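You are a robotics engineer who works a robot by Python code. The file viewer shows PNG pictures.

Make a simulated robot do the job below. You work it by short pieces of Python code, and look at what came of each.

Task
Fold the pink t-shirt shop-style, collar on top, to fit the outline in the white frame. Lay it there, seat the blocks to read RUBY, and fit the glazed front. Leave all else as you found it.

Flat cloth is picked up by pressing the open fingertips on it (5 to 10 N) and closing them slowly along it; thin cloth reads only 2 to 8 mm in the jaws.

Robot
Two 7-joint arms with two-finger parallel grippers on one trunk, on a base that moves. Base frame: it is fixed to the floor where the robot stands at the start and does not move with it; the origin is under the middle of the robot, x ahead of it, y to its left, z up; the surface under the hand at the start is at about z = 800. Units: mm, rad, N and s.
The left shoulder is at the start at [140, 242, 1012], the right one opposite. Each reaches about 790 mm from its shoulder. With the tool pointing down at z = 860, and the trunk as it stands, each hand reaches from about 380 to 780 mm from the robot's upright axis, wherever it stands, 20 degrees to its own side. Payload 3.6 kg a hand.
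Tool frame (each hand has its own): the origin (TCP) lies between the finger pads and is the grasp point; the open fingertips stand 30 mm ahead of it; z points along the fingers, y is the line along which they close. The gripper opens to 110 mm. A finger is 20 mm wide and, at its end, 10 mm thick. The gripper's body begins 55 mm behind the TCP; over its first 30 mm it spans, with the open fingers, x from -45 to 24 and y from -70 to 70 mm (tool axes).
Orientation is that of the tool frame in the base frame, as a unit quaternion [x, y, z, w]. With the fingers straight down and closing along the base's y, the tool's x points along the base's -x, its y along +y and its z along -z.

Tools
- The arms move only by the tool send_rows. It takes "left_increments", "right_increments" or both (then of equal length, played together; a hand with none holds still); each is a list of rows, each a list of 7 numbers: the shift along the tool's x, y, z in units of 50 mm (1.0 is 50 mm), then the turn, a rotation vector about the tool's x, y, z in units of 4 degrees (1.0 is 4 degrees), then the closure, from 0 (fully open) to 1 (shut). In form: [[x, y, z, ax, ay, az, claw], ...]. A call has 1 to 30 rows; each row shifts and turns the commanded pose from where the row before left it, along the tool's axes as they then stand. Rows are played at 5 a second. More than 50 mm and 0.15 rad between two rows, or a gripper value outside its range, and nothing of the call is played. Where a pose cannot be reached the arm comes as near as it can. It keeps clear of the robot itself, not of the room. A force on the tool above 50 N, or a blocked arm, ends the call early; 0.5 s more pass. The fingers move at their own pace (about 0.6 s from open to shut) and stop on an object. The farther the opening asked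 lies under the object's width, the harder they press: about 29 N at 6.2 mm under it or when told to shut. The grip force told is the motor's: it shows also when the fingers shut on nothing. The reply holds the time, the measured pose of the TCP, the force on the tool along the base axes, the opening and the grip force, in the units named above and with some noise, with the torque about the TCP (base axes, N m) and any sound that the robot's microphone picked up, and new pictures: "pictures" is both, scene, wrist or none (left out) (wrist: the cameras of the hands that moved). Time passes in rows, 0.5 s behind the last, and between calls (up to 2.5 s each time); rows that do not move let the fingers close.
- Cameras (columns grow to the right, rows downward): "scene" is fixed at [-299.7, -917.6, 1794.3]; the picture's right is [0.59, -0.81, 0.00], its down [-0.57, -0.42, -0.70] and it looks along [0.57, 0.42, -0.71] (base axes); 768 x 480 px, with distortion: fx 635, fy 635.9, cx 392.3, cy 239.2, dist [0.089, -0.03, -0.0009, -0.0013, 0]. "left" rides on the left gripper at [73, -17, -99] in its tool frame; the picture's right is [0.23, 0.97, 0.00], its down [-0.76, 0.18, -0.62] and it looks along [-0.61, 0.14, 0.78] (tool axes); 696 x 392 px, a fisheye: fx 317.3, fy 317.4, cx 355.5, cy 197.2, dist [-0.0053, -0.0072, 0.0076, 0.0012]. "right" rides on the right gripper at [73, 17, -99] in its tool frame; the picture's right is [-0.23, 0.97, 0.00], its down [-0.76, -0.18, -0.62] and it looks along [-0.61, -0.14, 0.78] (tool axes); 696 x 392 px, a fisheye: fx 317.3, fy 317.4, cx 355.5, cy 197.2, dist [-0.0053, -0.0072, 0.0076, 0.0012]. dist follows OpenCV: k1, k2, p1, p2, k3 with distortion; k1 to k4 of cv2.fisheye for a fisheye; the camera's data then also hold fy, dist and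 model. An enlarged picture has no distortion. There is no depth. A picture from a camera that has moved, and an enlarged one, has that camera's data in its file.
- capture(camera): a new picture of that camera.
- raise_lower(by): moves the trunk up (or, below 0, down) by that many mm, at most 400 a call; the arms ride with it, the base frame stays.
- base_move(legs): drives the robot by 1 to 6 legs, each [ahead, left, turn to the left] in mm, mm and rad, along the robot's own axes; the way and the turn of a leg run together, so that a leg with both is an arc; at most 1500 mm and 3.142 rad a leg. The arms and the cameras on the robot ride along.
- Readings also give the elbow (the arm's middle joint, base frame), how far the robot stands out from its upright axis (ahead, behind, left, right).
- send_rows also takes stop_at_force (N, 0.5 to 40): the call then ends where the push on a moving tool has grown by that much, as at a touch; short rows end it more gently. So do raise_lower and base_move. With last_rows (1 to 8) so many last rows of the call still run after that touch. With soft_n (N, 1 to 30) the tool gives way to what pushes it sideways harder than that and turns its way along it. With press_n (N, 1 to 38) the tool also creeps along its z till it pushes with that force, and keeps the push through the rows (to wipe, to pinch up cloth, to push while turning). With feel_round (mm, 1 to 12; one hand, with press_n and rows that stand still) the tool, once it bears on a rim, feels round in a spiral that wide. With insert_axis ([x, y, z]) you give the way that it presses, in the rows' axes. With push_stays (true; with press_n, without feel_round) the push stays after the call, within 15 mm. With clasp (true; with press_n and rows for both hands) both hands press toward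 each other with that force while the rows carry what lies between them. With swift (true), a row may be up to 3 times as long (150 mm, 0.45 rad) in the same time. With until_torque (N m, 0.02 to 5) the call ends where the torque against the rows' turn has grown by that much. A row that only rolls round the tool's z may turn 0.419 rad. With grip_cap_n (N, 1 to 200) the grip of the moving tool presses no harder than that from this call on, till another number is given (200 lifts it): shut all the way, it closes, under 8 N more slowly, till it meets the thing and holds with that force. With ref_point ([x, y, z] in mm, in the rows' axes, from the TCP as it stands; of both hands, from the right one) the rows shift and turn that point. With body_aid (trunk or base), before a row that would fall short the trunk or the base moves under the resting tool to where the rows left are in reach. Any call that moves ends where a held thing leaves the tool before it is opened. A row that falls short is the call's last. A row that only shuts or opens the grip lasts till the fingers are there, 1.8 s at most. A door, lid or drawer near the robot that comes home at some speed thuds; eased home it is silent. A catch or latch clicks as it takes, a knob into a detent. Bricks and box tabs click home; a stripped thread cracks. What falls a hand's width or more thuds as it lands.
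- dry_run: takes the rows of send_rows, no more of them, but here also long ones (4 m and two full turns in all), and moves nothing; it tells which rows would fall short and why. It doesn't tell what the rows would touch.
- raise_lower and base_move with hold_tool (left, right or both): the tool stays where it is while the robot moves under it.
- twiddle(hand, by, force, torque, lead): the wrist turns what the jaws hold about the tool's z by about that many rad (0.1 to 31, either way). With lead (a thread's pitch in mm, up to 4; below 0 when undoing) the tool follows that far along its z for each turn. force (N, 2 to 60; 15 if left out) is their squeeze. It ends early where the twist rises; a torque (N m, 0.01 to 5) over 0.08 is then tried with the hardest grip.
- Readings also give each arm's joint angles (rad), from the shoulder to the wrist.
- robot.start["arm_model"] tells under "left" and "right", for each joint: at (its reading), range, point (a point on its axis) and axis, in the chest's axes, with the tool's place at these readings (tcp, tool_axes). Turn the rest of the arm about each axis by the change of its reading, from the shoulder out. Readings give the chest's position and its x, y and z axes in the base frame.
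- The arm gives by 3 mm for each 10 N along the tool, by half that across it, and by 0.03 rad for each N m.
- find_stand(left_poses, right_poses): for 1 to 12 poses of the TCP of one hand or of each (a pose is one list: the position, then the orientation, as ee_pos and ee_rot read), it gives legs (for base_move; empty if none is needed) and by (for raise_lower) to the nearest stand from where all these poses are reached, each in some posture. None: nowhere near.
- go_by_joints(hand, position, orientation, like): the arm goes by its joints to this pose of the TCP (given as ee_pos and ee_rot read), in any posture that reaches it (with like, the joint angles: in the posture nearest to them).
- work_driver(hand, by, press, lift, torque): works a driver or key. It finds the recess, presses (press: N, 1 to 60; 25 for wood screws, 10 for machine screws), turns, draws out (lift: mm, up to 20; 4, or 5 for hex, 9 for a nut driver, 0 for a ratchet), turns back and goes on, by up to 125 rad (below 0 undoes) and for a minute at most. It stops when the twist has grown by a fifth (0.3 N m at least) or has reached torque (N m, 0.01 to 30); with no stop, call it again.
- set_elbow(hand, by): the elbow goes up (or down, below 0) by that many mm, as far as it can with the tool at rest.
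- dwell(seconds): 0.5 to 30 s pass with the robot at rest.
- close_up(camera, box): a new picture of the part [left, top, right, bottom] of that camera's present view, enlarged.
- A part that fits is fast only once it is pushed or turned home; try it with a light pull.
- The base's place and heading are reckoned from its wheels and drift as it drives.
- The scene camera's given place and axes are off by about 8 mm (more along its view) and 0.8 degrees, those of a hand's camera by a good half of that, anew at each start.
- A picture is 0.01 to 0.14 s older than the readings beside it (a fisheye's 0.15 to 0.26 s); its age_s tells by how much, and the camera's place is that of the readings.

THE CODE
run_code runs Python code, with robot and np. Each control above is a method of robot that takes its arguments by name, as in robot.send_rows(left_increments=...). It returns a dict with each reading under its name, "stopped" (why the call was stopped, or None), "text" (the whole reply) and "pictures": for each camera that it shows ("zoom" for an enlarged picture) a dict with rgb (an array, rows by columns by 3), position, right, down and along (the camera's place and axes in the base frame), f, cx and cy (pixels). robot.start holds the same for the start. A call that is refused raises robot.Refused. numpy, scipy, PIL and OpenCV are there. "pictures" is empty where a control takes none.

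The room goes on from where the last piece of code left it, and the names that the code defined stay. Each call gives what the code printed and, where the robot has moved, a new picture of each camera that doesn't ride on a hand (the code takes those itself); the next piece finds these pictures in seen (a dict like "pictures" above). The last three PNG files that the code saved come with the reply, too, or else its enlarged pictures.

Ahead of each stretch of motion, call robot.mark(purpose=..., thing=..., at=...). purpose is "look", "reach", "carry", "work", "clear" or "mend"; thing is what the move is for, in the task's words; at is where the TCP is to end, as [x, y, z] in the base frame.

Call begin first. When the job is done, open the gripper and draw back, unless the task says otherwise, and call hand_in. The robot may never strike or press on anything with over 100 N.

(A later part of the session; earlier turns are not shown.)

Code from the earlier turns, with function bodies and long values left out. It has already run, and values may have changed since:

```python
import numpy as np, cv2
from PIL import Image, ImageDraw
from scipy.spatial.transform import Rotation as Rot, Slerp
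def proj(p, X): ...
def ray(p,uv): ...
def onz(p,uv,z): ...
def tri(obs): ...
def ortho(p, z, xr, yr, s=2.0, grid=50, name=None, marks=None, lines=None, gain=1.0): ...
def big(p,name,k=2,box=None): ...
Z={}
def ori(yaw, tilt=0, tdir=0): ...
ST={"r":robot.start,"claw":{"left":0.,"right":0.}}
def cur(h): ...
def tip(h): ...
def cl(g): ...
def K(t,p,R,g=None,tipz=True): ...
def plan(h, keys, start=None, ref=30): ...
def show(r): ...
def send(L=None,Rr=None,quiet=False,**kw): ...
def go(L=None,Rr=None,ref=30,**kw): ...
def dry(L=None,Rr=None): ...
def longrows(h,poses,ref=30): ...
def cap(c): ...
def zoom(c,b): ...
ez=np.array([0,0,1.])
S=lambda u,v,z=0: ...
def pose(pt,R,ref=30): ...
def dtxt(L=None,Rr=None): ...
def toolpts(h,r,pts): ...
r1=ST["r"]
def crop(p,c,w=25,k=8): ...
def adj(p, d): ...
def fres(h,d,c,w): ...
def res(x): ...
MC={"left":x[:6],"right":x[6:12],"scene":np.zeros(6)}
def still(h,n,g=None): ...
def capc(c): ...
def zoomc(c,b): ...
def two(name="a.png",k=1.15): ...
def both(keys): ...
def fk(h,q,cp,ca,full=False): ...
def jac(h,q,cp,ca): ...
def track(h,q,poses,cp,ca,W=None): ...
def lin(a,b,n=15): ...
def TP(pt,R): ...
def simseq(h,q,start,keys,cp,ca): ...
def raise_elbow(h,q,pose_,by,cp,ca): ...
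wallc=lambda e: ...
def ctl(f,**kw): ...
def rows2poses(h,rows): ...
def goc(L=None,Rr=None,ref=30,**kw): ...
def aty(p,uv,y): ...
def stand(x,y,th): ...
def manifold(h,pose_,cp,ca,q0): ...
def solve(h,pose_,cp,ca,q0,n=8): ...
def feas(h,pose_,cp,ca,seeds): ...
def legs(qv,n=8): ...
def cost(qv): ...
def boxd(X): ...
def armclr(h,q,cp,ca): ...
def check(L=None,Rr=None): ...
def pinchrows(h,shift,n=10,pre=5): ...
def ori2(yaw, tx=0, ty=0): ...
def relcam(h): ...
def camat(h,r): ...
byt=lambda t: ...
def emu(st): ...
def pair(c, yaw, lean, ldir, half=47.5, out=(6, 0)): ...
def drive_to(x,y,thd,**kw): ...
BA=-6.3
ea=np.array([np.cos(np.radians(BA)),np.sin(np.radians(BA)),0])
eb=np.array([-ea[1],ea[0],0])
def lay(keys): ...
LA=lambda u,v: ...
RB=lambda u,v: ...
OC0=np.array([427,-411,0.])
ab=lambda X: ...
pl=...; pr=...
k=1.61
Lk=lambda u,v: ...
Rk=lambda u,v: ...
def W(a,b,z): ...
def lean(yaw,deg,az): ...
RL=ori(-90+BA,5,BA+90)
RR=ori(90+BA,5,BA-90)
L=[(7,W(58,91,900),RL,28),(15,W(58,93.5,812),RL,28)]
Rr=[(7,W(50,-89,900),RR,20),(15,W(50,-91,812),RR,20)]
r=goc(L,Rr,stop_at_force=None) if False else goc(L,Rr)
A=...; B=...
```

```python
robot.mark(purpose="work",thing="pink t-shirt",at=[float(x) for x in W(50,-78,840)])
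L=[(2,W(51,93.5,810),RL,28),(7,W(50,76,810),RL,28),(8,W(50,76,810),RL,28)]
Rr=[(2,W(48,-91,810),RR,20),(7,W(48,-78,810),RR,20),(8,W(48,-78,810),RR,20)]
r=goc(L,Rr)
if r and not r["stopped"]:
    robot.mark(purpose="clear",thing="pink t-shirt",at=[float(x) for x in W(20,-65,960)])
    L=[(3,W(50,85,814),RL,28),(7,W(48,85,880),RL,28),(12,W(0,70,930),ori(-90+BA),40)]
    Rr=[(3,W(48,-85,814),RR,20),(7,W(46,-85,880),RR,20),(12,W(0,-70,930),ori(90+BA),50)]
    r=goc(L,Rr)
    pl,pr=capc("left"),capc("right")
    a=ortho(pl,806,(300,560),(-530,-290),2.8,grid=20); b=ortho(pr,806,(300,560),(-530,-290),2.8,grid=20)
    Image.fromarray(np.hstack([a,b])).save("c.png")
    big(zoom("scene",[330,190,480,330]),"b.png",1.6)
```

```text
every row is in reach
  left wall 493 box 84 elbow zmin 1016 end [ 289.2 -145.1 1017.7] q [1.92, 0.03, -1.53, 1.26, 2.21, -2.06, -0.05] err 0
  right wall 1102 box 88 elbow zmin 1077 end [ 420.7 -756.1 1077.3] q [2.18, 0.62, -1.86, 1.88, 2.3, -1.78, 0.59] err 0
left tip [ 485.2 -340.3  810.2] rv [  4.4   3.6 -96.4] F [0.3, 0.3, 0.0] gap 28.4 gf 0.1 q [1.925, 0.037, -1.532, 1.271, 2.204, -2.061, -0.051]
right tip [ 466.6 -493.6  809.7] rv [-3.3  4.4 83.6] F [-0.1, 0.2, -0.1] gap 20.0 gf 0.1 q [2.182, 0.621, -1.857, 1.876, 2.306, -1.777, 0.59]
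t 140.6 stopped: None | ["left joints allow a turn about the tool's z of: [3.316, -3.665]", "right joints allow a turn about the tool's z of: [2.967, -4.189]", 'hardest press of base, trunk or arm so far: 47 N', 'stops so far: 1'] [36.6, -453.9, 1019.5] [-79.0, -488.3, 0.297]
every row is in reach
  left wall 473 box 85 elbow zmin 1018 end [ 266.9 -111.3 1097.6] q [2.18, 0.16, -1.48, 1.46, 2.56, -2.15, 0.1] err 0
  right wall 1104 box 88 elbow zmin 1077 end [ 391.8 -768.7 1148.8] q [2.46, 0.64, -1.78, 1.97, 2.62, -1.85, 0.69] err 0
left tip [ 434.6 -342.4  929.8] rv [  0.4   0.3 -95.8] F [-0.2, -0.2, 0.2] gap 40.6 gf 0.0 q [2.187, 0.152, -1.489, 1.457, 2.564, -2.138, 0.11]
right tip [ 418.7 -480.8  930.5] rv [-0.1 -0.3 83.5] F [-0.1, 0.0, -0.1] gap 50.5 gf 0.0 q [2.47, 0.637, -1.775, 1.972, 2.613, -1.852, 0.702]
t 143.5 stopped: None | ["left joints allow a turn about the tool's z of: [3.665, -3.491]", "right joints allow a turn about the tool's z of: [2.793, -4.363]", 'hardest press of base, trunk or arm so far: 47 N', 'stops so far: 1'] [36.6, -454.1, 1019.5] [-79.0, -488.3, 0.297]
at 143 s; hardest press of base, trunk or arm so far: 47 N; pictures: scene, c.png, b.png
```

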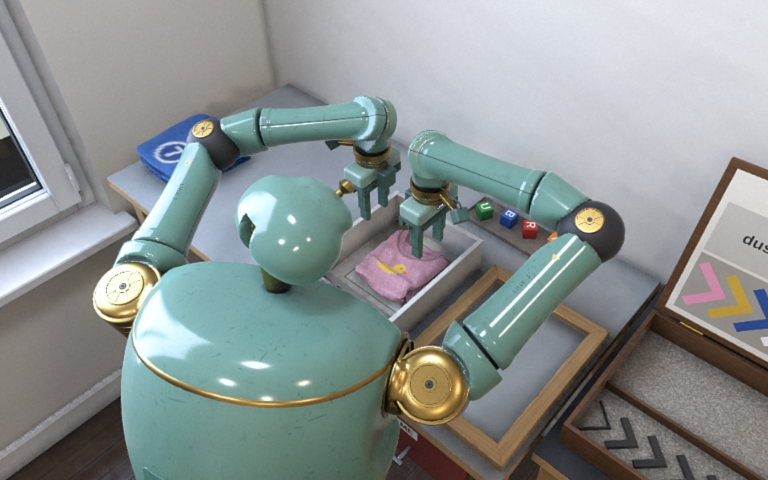

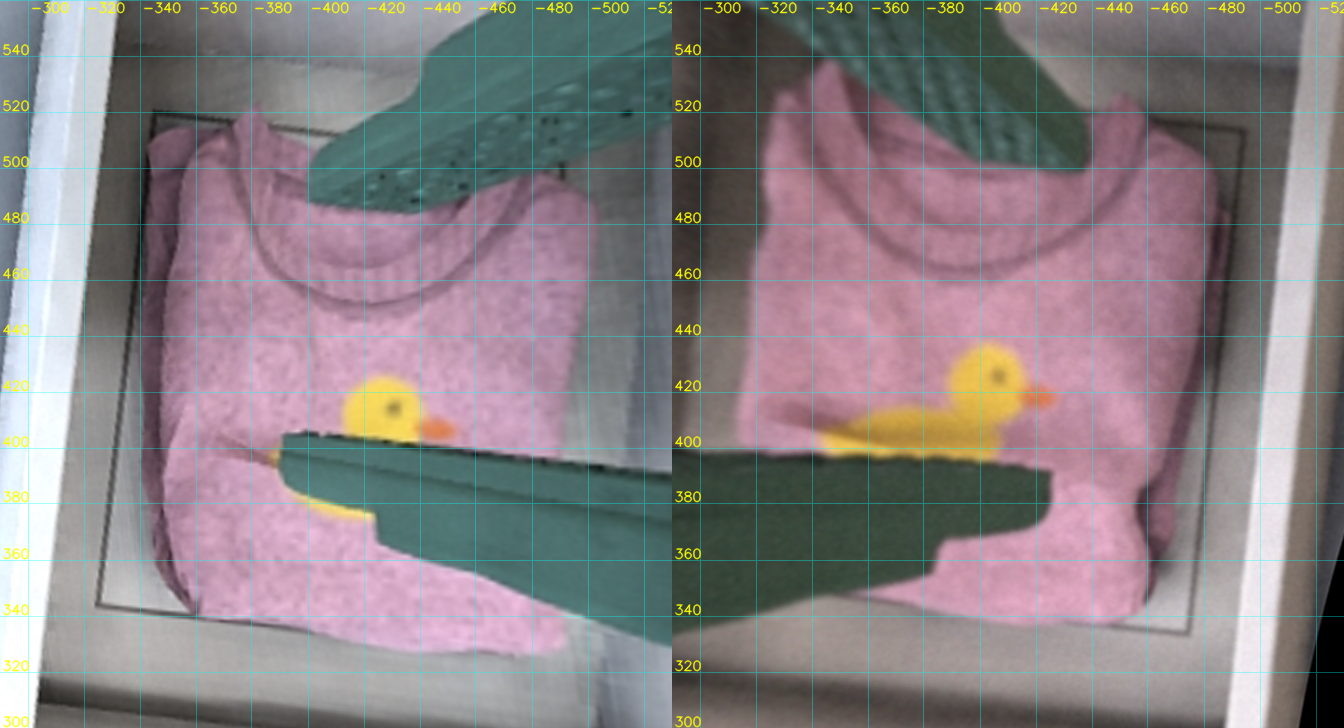

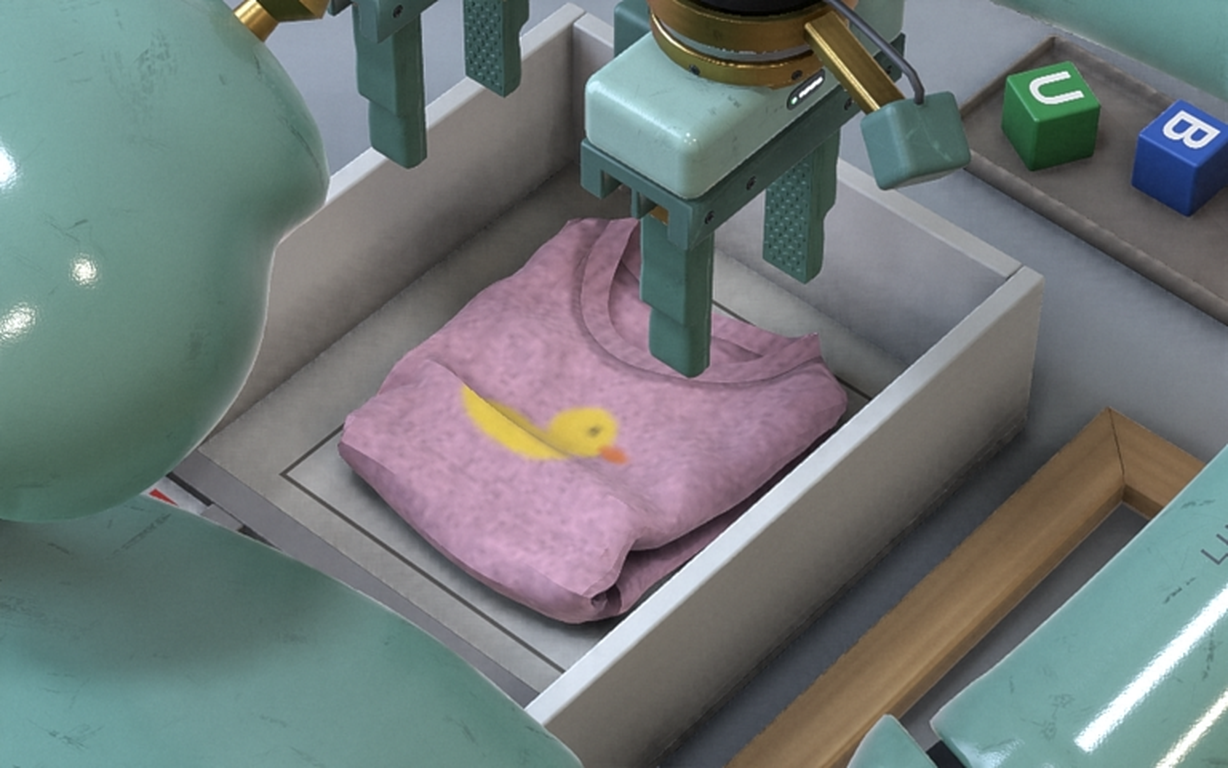

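```python
Z["blkR3"]=zoomc("right",[40,0,200,200]); Z["sockR3"]=zoomc("right",[490,0,650,260]); Z["sockL3"]=zoomc("left",[80,0,230,240]); Z["blkL3"]=zoomc("left",[450,130,600,300])
def orthoAB(p,z,ar,br,s=5,grid=10,**kw):
    # top view in the frame's own axes (a up, b left)
    Rz=Rot.from_euler("z",-BA,degrees=True); o=dict(p); o["position"]=Rz.apply(np.array(p["position"])-OC0)
    o["right"],o["down"],o["along"]=Rz.apply([p["right"],p["down"],p["along"]]); return ortho(o,z,ar,br,s,grid=grid,**kw)
im=[orthoAB(Z[n],836,(220,310),(-240,0),5,grid=20) for n in ("blkR3","blkR2","blkL3")]
Image.fromarray(np.vstack(im)).save("a.png")
im=[orthoAB(Z[n],843,(-190,-110),(-120,120),5,grid=20) for n in ("sockR3","sockL3","sockL")]
Image.fromarray(np.vstack(im)).save("b.png")
print([ab(Z[n]["position"]) for n in ("blkR3","blkR2","blkL3","sockL")])
```

```text
[array([ -20.2, -142.9, 1053.3]), array([ -17.2, -116.8, 1056.5]), array([ -19.4,  143.2, 1059.9]), array([ -19.8,  135.2, 1053.8])]
at 143 s; hardest press of base, trunk or arm so far: 47 N; pictures: a.png, b.png
```

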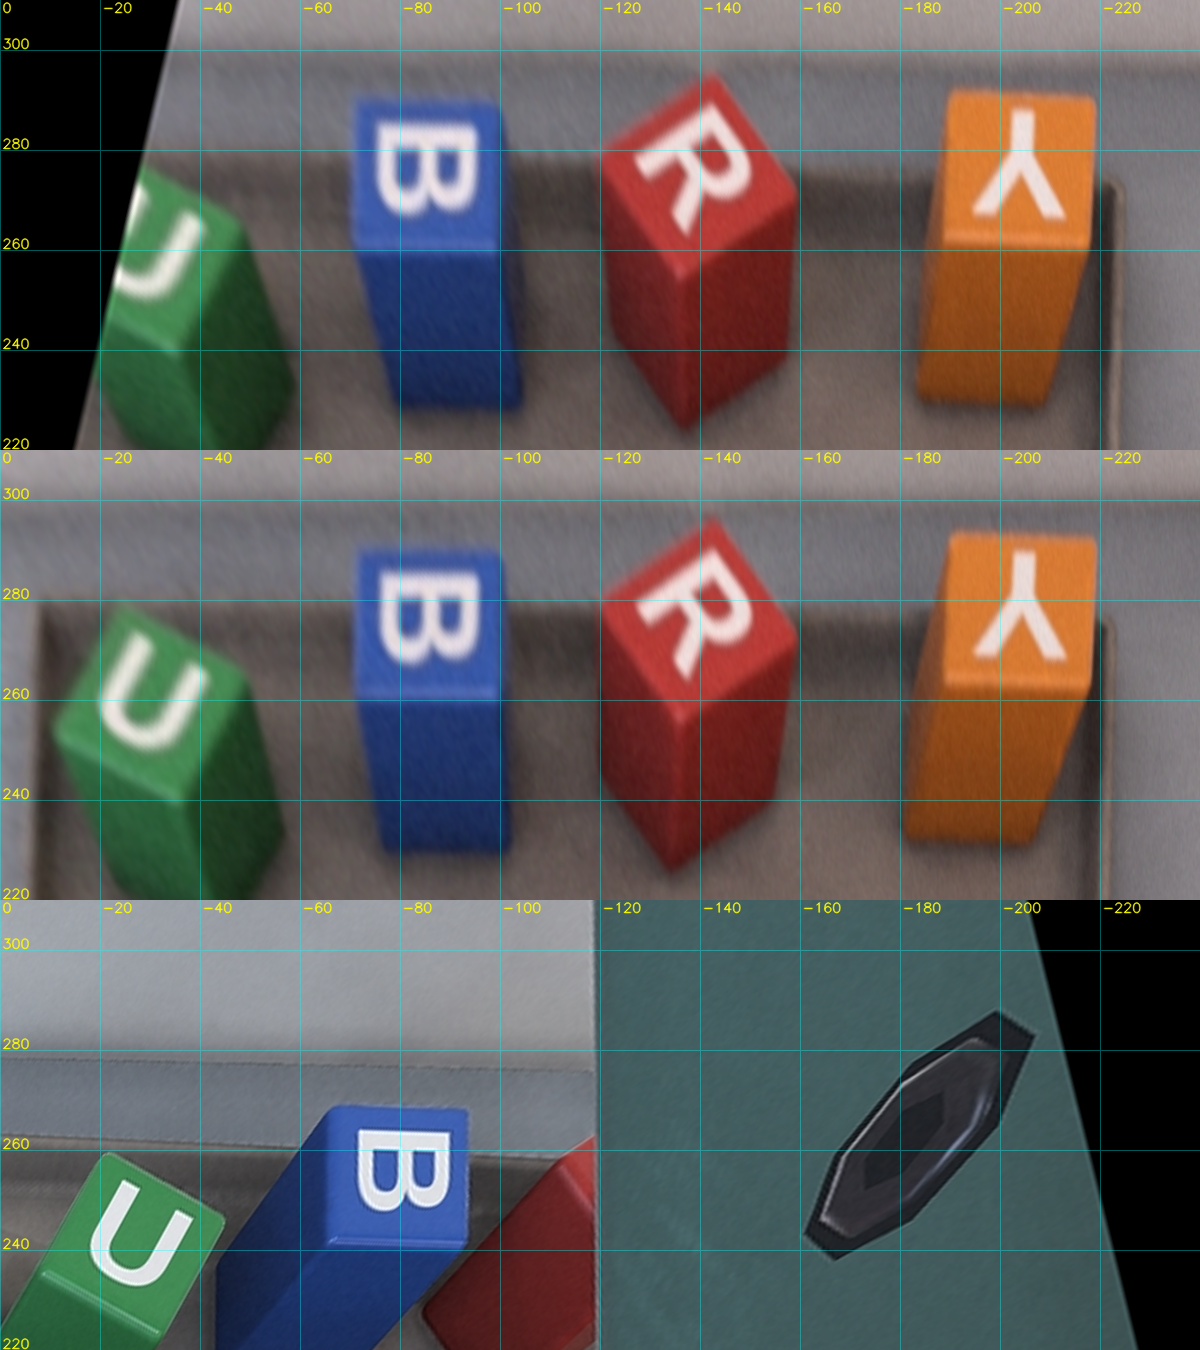

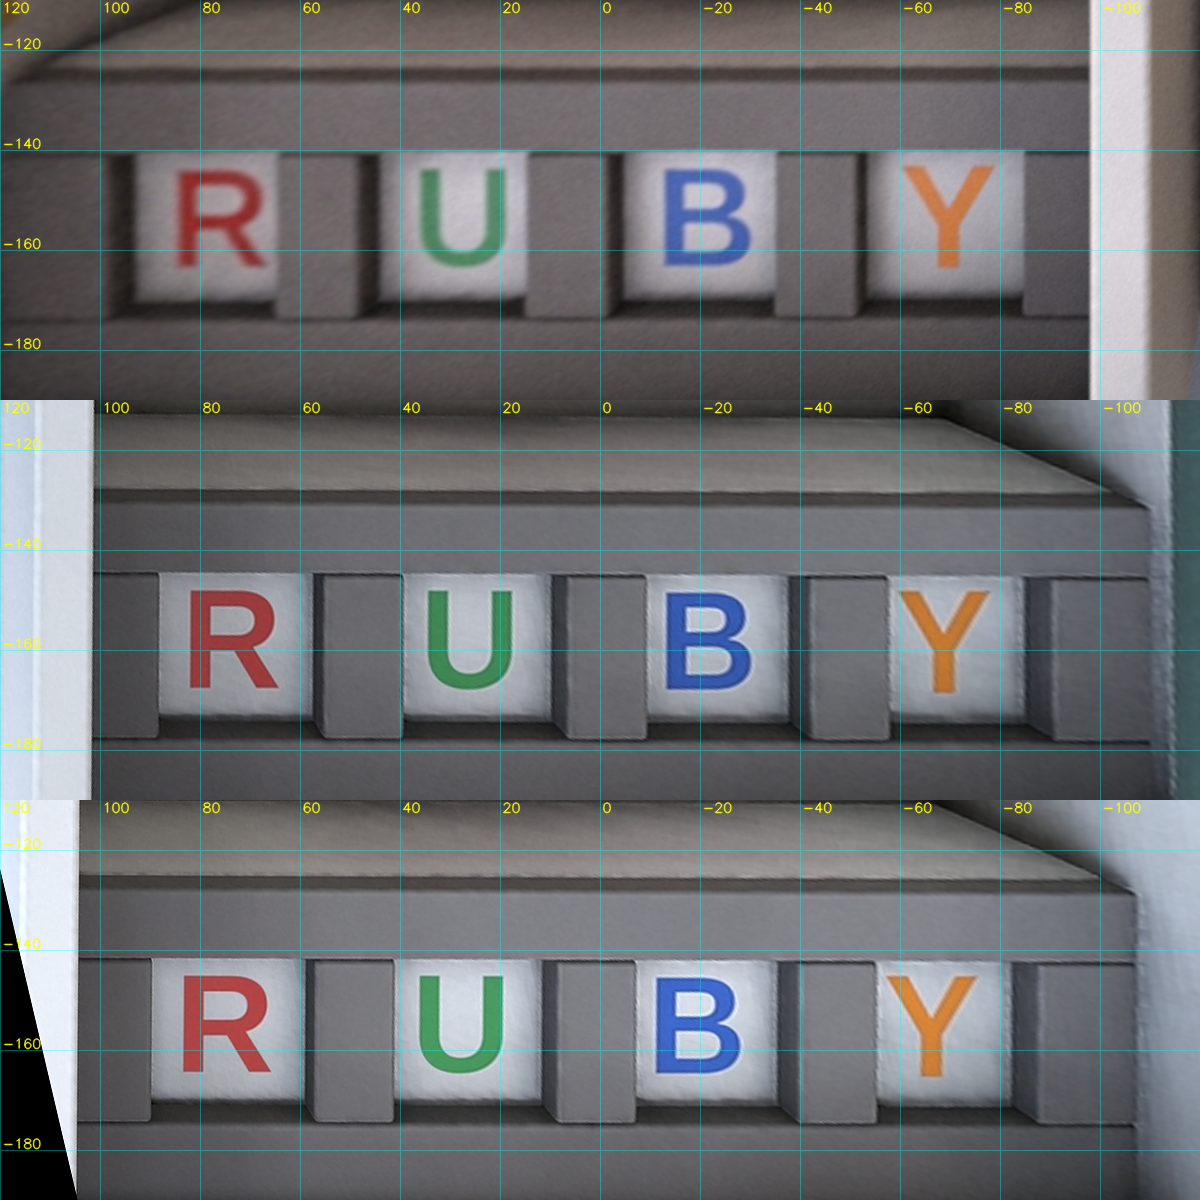

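```python
def intool(h,p,r,uv,axis,val):
    o,w=ray(p,uv); R=Rot.from_quat(r[h+"_ee_rot"]); o=R.inv().apply(o-np.array(r[h+"_ee_pos"])); w=R.inv().apply(w); return o+w*(val-o[axis])/w[axis]
pL=adj(Z["fleft"],MC["left"])
print([intool("left",pL,r1,uv,0,10) for uv in [(204,267),(136,275),(115,340),(80,340),(45,430),(0,510),(85,575),(85,598)]])
def YW(psi,lean=0): return ori(BA+psi,lean,BA)
plans={"R":((275,-139),-54,(-157,76)),"U":((259,-30),-28,(-157,27)),"B":((275,-85),-90,(-157,-22)),"Y":((277,-204),178,(-157,-71))}
for n,(pb,th,ps) in plans.items():
    for psi in (0,90,180):
        pp=(psi+th+180)%360-180
        if abs(pp)>60: continue
        seq=[(W(pb[0]-8,pb[1],900),YW(pp)),(W(pb[0]-8,pb[1],820),YW(pp)),(W(pb[0]-8,pb[1],915),YW(pp)),(W(60,(pb[1]+ps[1])/2,925),YW((pp+psi)/2)),(W(*ps,915),YW(psi)),(W(*ps,855),YW(psi))]
        print(n,psi,pp,dtxt(longrows("left",[(W(0,250,940),ori(-70))]*6),longrows("right",seq)))
```

```text
[array([ 10. , -26.2,  29.5]), array([ 10. , -36. ,  21.9]), array([ 10. , -35.2,   2.1]), array([ 10. , -39.6,   0.4]), array([ 10. , -38.9, -20.1]), array([ 10. , -39.6, -34.4]), array([ 10. , -29.3, -41.4]), array([ 10. , -28.6, -44.3])]
R 0 -54 every row is in reach
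R 90 36 every row is in reach
U 0 -28 every row is in reach
B 90 0 every row is in reach
Y 180 -2 every row is in reach
at 143 s; hardest press of base, trunk or arm so far: 47 N; pictures: scene
```

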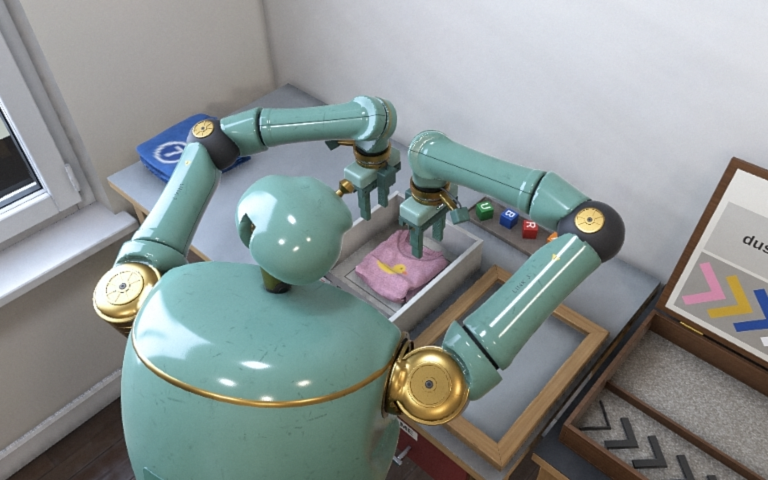

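```python
robot.mark(purpose="reach",thing="block R",at=[float(x) for x in W(266,-138,895)])
L=[(12,W(-20,210,935),ori(-40),None),(17,W(-25,230,935),ori(-25),None)]
Rr=[(9,W(175,-118,922),YW(58),46),(17,W(265,-138,866),YW(36),46)]
r=goc(L,Rr)
def toolview(p,r,z,xr=(-45,45),yr=(-45,45),s=8,grid=10,h="right",**kw):
    # top view about the tool's axis, in axes turned with the tool's yaw (up = away from the camera)
    R=Rot.from_quat(r[h+"_ee_rot"]); t=np.array(r[h+"_ee_pos"])+R.apply([0,0,30]); y=R.apply([0,1,0]); yaw=np.arctan2(y[1],y[0])-np.pi/2
    Rz=Rot.from_euler("z",-yaw); o=dict(p); o["position"]=Rz.apply(np.array(p["position"])-[t[0],t[1],0]); o["right"],o["down"],o["along"]=Rz.apply([p["right"],p["down"],p["along"]])
    return ortho(o,z,xr,yr,s,grid=grid,**kw)
if r:
    pz=zoomc("right",[260,60,440,220]); big(pz,"a.png",1.3)
    Image.fromarray(np.hstack([toolview(pz,r,z) for z in (835,806)])).save("b.png")
```

```text
every row is in reach
  left wall 384 box 170 elbow zmin 1100 end [ 190.2  -14.9 1135.1] q [2.38, 0.53, -1.79, 1.57, 2.61, -1.95, 0.9] err 0
  right wall 1070 box 167 elbow zmin 1084 end [ 425.6 -723.8 1084.2] q [2.2, 0.51, -1.96, 0.9, 2.52, -1.87, 0.7] err 0
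left tip [ 428.1 -179.6  934.4] rv [ -0.3   0.  -25.2] F [-0.4, 0.2, 0.1] gap 40.6 gf 0.1 q [2.36, 0.539, -1.765, 1.564, 2.602, -1.97, 0.911]
right tip [ 675.8 -575.6  865.2] rv [ 0.   0.2 29.9] F [-0.2, 0.6, -0.1] gap 47.6 gf 0.2 q [2.19, 0.506, -1.939, 0.888, 2.508, -1.887, 0.707]
t 147.3 stopped: None | ["left joints allow a turn about the tool's z of: [4.538, -2.443]", "right joints allow a turn about the tool's z of: [2.443, -4.014]", 'hardest press of base, trunk or arm so far: 47 N', 'stops so far: 1'] [36.4, -453.8, 1019.9] [-79.0, -488.2, 0.297]
at 147 s; hardest press of base, trunk or arm so far: 47 N; pictures: scene, a.png, b.png
```

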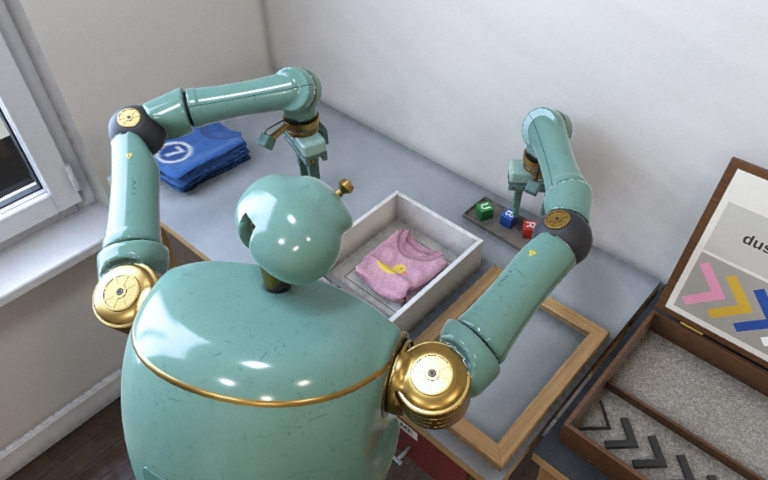

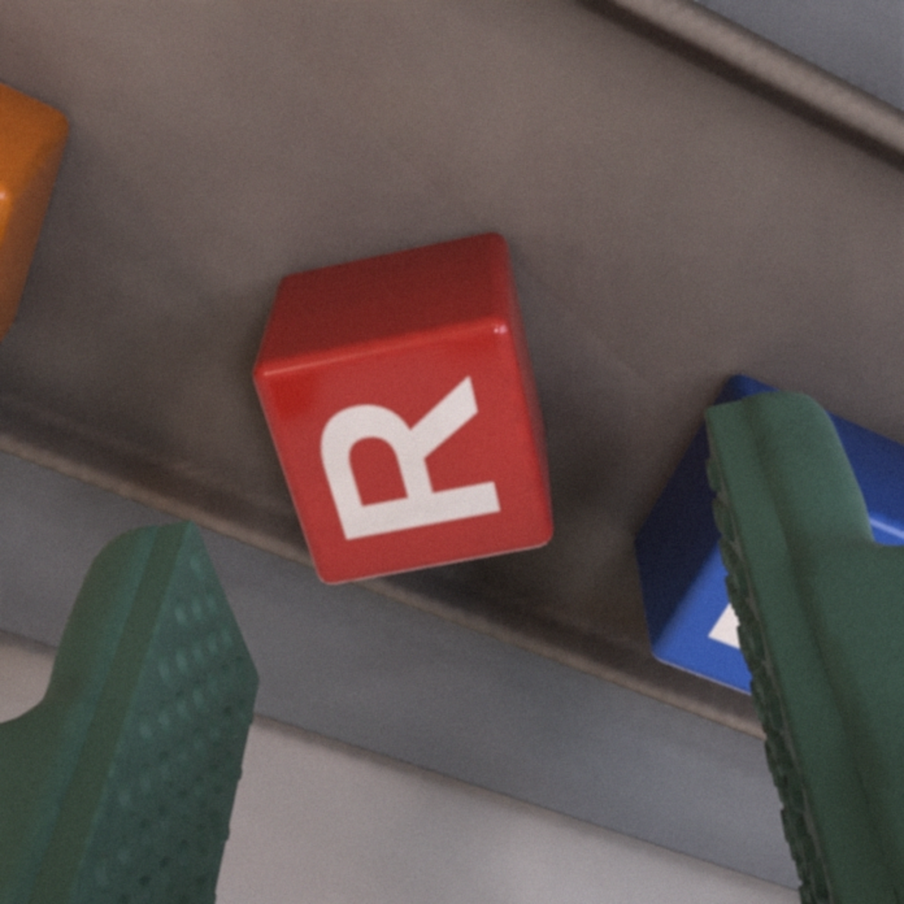

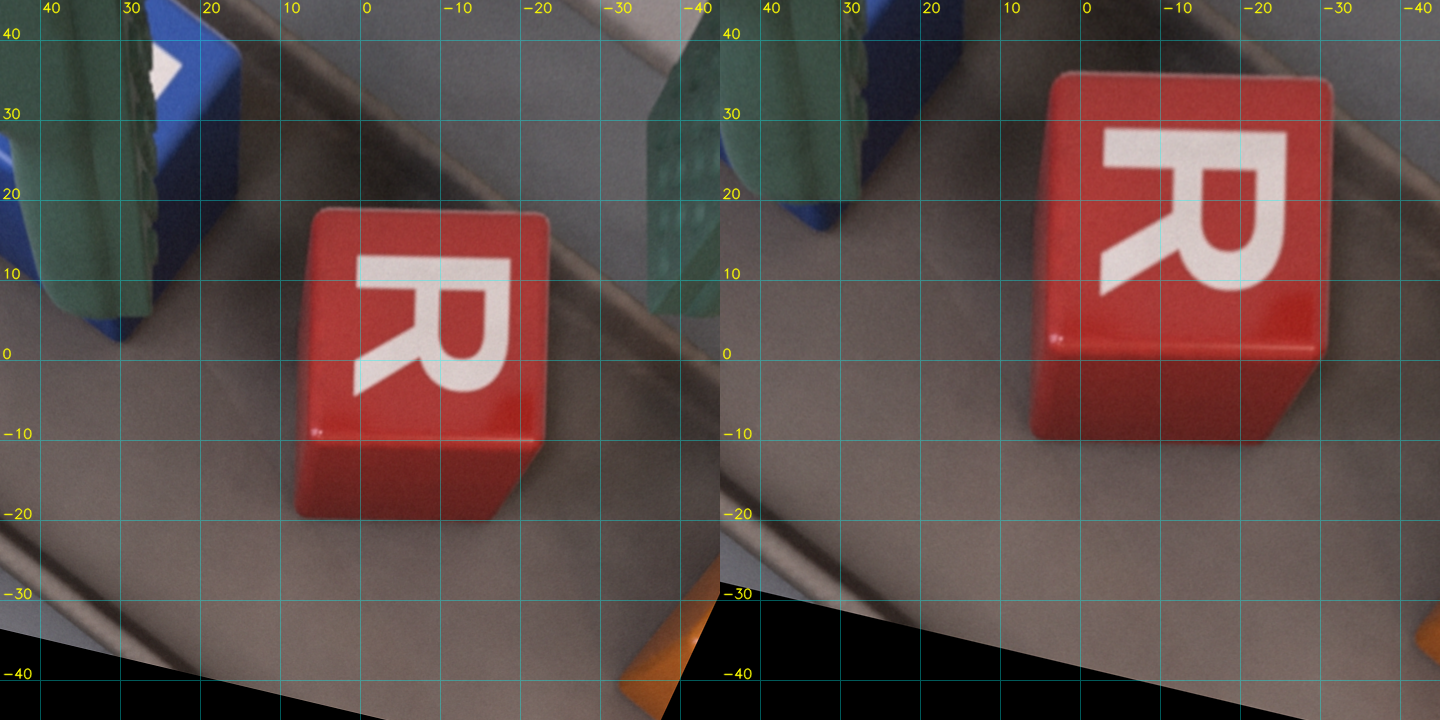

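```python
def tyaw(h="right"):
    y=cur(h)[1].apply([0,1,0]); return np.degrees(np.arctan2(y[1],y[0]))-90
def toolxy(dx,dy,h="right"):
    t=tip(h); return np.array([t[0],t[1],0])+Rot.from_euler("z",tyaw(h),degrees=True).apply([dx,dy,0])
def pick(name,dx,dy,dyaw,z=819):
    p=toolxy(dx,dy); R=ori(tyaw()+dyaw)
    robot.mark(purpose="reach",thing="block "+name,at=[float(x) for x in p+ez*(z+30)])
    r=goc(None,[(3,p+ez*848,R,44),(7,p+ez*z,R,44),(10,p+ez*z,R,20),(12,p+ez*z,R,20)])
    return r if r and not r["stopped"] and 25<r["right_finger_gap"]<33 else None
def carry(name,sock,psi,n=24,zh=868):
    t=tip("right"); y0=tyaw(); y1=BA+psi; y1=y0+((y1-y0+180)%360-180 if abs(psi)<170 else (y1-y0)%360)
    s=W(*sock,0); a0=ab(t)
    robot.mark(purpose="carry",thing="block "+name,at=[float(x) for x in s+ez*881])
    f=lambda u:ori(y0+(y1-y0)*u)
    return goc(None,[(4,W(a0[0]-8,a0[1],875),f(.03)),(int(n*.36),W(a0[0]-100,a0[1]+(sock[1]-a0[1])*.2,920),f(.28)),(int(n*.76),W(sock[0]+40,sock[1]+(a0[1]-sock[1])*.08,912),f(.9)),(n,s+ez*zh,f(1))])
def socklook(box=[240,70,450,230]):
    r=ST["r"]; pz=zoomc("right",box); big(pz,"a.png",1.3); zt=tip("right")[2]
    Image.fromarray(np.hstack([toolview(pz,r,843,(-70,40),(-45,45),7),toolview(pz,r,zt-15,(-70,40),(-45,45),7)])).save("b.png"); return pz
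r=pick("R",4.4,-8.5,-1.3)
if r:
    PK={"R":ab(tip("right"))}; print(PK)
    r=carry("R",(-156,76),90,zh=872)
    if r: pz=socklook()
```

```text
every row is in reach
  right wall 1064 box 136 elbow zmin 1058 end [ 431.  -720.4 1057.8] q [2.1, 0.51, -1.94, 0.86, 2.43, -1.78, 0.65] err 0
left tip [ 428.2 -179.7  934.3] rv [ -0.3   0.  -25.2] F [-0.5, -0.1, -0.3] gap 40.6 gf 0.0 q [2.358, 0.539, -1.765, 1.564, 2.602, -1.97, 0.911]
right tip [ 684.  -581.4  819.3] rv [ 0.1  0.  28.5] F [0.1, 0.2, -0.1] gap 29.0 gf 27.4 q [2.1, 0.513, -1.923, 0.869, 2.421, -1.785, 0.663]
t 150.4 stopped: None | ["right joints allow a turn about the tool's z of: [2.618, -3.84]", 'hardest press of base, trunk or arm so far: 47 N', 'stops so far: 1'] [36.4, -453.9, 1019.9] [-79.0, -488.2, 0.297]
{'R': array([ 274.1, -141.2,  819.3])}
every row is in reach
  right wall 930 box 140 elbow zmin 1060 end [ 389.4 -580.8 1146.5] q [2.36, 0.03, -1.7, 1.88, 2.45, -1.6, 1.07] err 0
left tip [ 428.1 -179.6  934.3] rv [ -0.3   0.  -25.2] F [-0.2, -0.3, 0.3] gap 40.6 gf 0.1 q [2.36, 0.539, -1.765, 1.564, 2.602, -1.972, 0.911]
right tip [ 279.3 -319.1  869.5] rv [ 0.   0.1 83.7] F [-0.5, 0.2, -0.4] gap 29.0 gf 26.8 q [2.379, 0.031, -1.716, 1.885, 2.454, -1.574, 1.063]
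t 155.7 stopped: None | ["right joints allow a turn about the tool's z of: [2.443, -4.887]", 'hardest press of base, trunk or arm so far: 47 N', 'stops so far: 1'] [36.4, -453.8, 1019.8] [-79.0, -488.3, 0.297]
at 156 s; hardest press of base, trunk or arm so far: 47 N; pictures: scene, a.png, b.png
```

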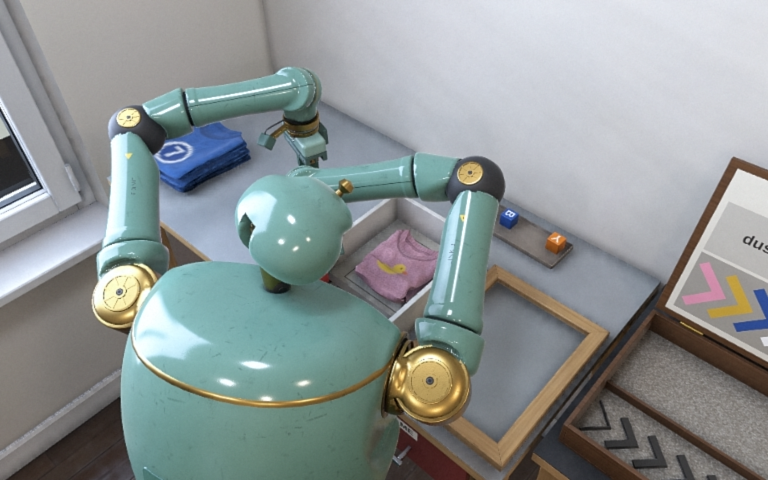

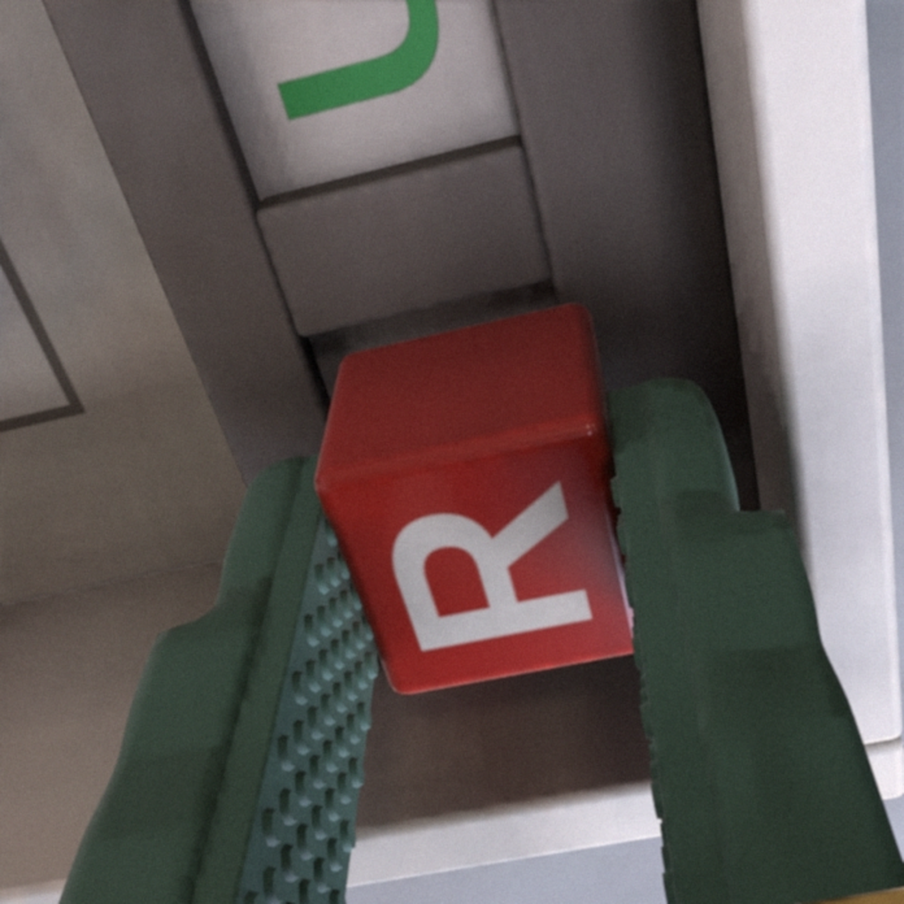

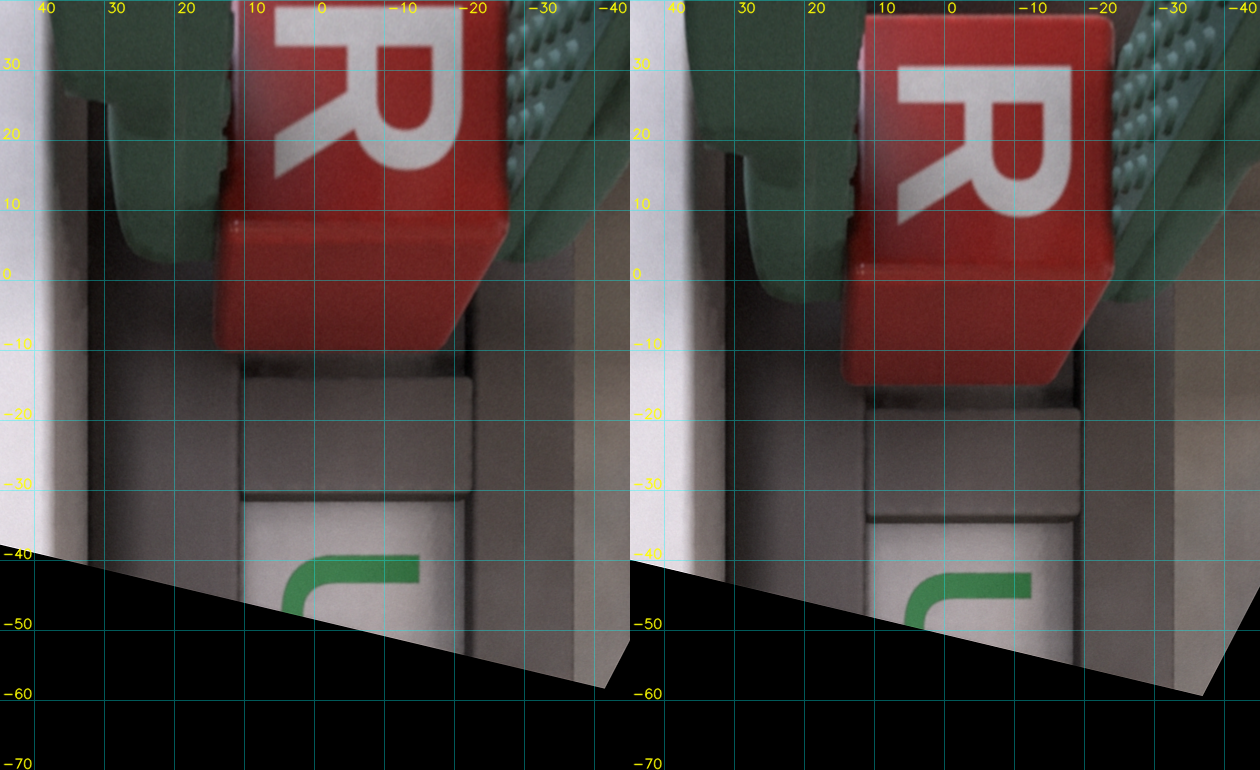

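```python
def seat(name,dx,dy,dyaw=0,zend=846,zmid=864):
    p=toolxy(dx,dy); R=ori(tyaw()+dyaw)
    robot.mark(purpose="carry",thing="block "+name,at=[float(x) for x in p+ez*881])
    rows,_=plan("right",[(3,p+ez*zmid,R,20),(12,p+ez*zend,R,20)])
    return send(None,rows,stop_at_force=4)
r=seat("R",2.8,-5.5)
print(ab(tip("right")))
pz=socklook()
```

```text
left tip [ 427.9 -179.7  934.5] rv [ -0.3   0.  -25.2] F [-0.2, -0.3, -0.4] gap 40.6 gf 0.1 q [2.36, 0.539, -1.765, 1.564, 2.602, -1.972, 0.911]
right tip [ 284.8 -317.2  863.9] rv [ 0.  -0.5 84.2] F [0.2, 0.9, 1.0] gap 29.0 gf 26.8 q [2.361, 0.033, -1.726, 1.88, 2.426, -1.567, 1.049]
t 157.3 stopped: stopped in row 6 (right hand): the force on the tool changed by as much as was asked; the commanded pose now lies on the row's line, as far along as the tool got | ["right joints allow a turn about the tool's z of: [2.443, -4.887]", 'hardest press of base, trunk or arm so far: 47 N', 'stops so far: 1', "stopped in row 6 (right hand): the force on the tool changed by as much as was asked; the commanded pose now lies on the row's line, as far along as the tool got"] [36.2, -453.9, 1019.8] [-79.0, -488.2, 0.297]
[-151.7   77.6  863.9]
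at 157 s; hardest press of base, trunk or arm so far: 47 N; pictures: scene, a.png, b.png
```

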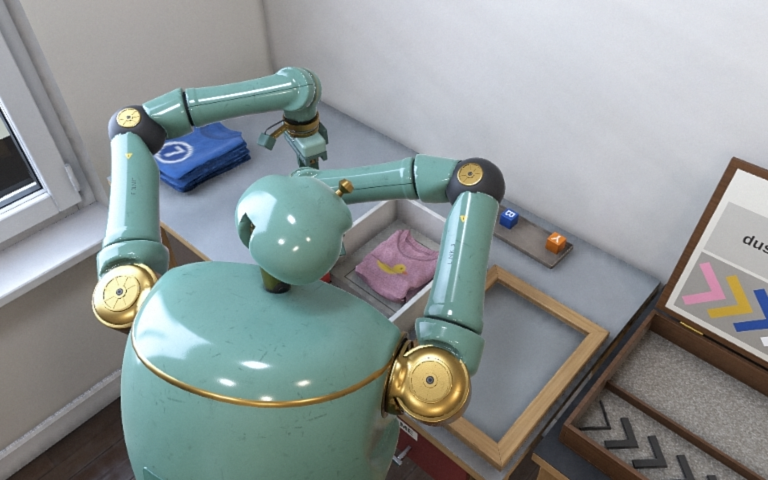

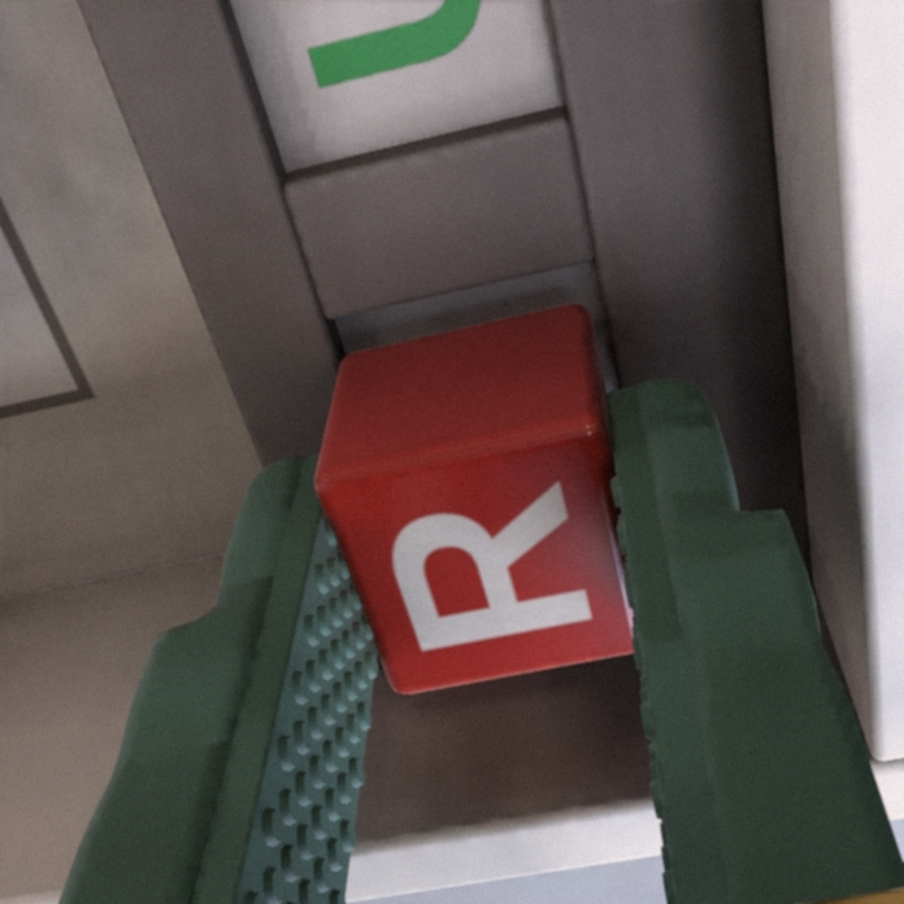

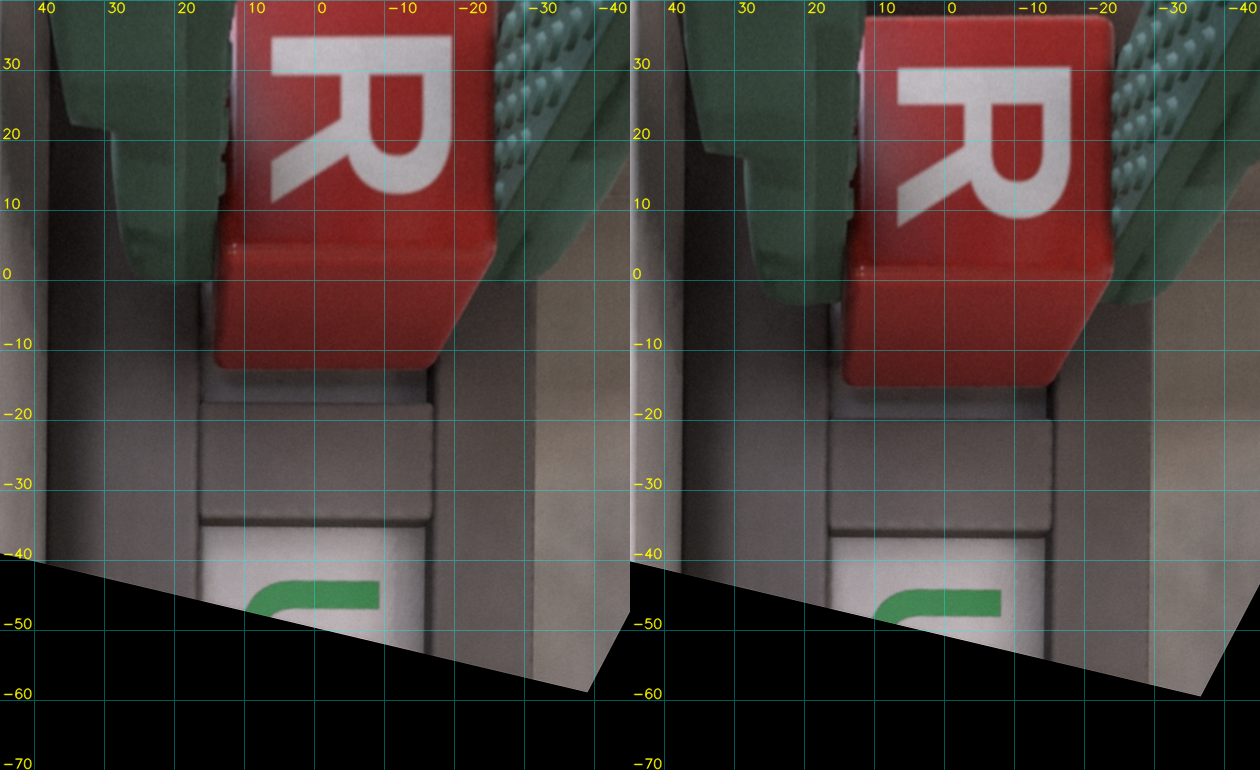

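```python
def reseat(name,dx,dy,dyaw=0,zup=866,zend=851):
    p=toolxy(dx,dy); t=tip("right"); R=ori(tyaw()+dyaw)
    robot.mark(purpose="carry",thing="block "+name,at=[float(x) for x in p+ez*888])
    rows,_=plan("right",[(1,[t[0],t[1],zup],R,20),(3,p+ez*zup,R,20),(11,p+ez*zend,R,20)])
    return send(None,rows,stop_at_force=4)
r=reseat("R",-3.8,0.8,-0.3)
print(ab(tip("right")))
def socklook(box=[240,70,450,230],zl=849):
    r=ST["r"]; pz=zoomc("right",box); zt=tip("right")[2]
    Image.fromarray(np.hstack([toolview(pz,r,zl,(-60,30),(-40,40),9,grid=10),toolview(pz,r,zt-15,(-60,30),(-40,40),9,grid=10)])).save("b.png"); return pz
pz=socklook()
```

```text
left tip [ 428.  -179.6  934.4] rv [ -0.3   0.  -25.2] F [-0.2, 0.1, 0.2] gap 40.6 gf 0.1 q [2.36, 0.539, -1.765, 1.564, 2.602, -1.972, 0.911]
right tip [ 283.4 -321.8  863.9] rv [-0.5  0.4 83.5] F [-0.1, 0.2, -0.3] gap 29.0 gf 27.0 q [2.368, 0.037, -1.73, 1.887, 2.442, -1.573, 1.056]
t 159.3 stopped: stopped in row 8 (right hand): the force on the tool changed by as much as was asked; the commanded pose now lies on the row's line, as far along as the tool got | ["right joints allow a turn about the tool's z of: [2.443, -4.887]", 'hardest press of base, trunk or arm so far: 47 N', 'stops so far: 1', "stopped in row 8 (right hand): the force on the tool changed by as much as was asked; the commanded pose now lies on the row's line, as far along as the tool got"] [36.3, -453.8, 1019.8] [-79.0, -488.3, 0.297]
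[-152.5   72.9  863.9]
at 159 s; hardest press of base, trunk or arm so far: 47 N; pictures: scene, b.png
```

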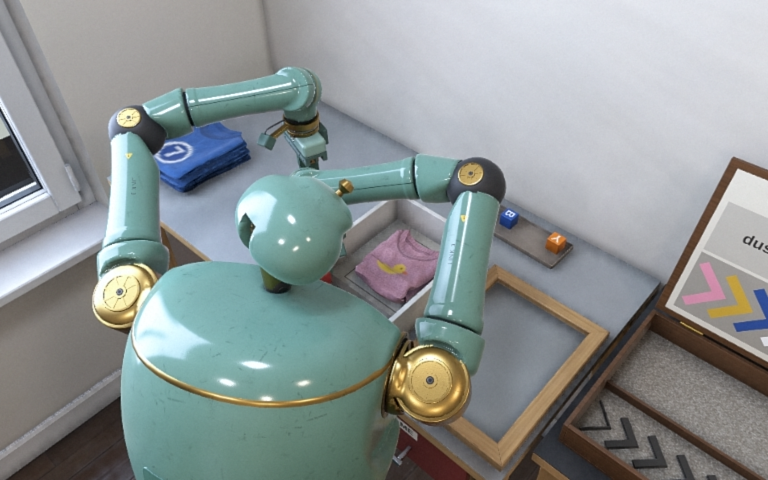

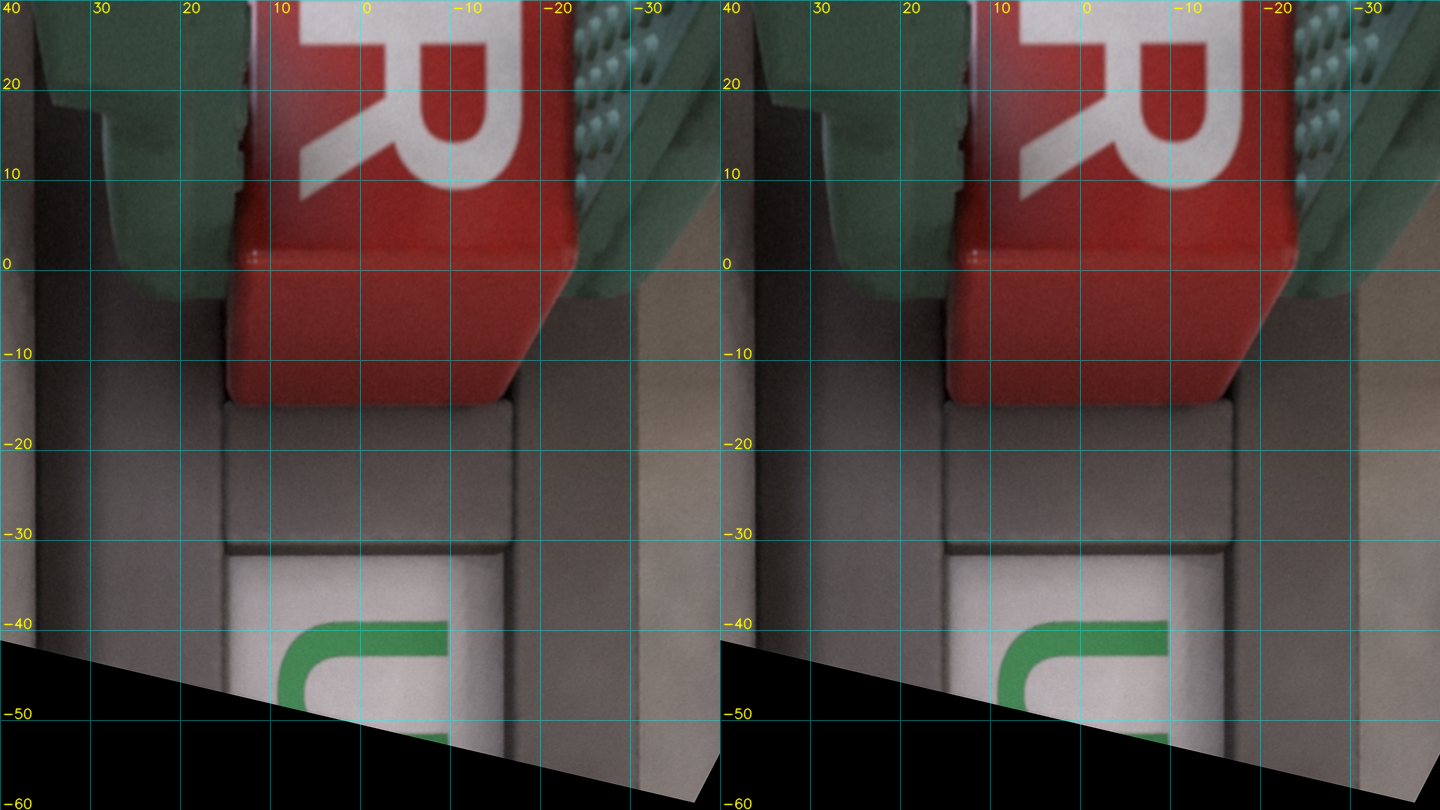

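```python
c=ST["claw"]["right"]
robot.mark(purpose="carry",thing="block R",at=[283,-320,888])
rows=[[-0.5/50,-0.15/50,0,0,0,0,c]]*3+[[0,0,0,0,0,0,c]]*5
r=send(None,rows,press_n=6)
print(ab(tip("right")))
pz=socklook()
```

```text
left tip [ 427.8 -179.9  934.7] rv [ -0.3   0.  -25.2] F [-0.4, 0.0, -0.3] gap 40.6 gf 0.0 q [2.36, 0.539, -1.765, 1.564, 2.602, -1.972, 0.911]
right tip [ 284.  -320.3  863.5] rv [-0.6  0.6 83.7] F [0.6, -2.0, 7.0] gap 29.0 gf 27.2 q [2.365, 0.03, -1.731, 1.874, 2.447, -1.578, 1.052]
t 161.2 stopped: None | ["right joints allow a turn about the tool's z of: [2.443, -4.887]", 'hardest press of base, trunk or arm so far: 47 N', 'stops so far: 1'] [35.9, -454.1, 1020.0] [-79.0, -488.3, 0.297]
[-152.1   74.4  863.5]
at 161 s; hardest press of base, trunk or arm so far: 47 N; pictures: scene, b.png
```

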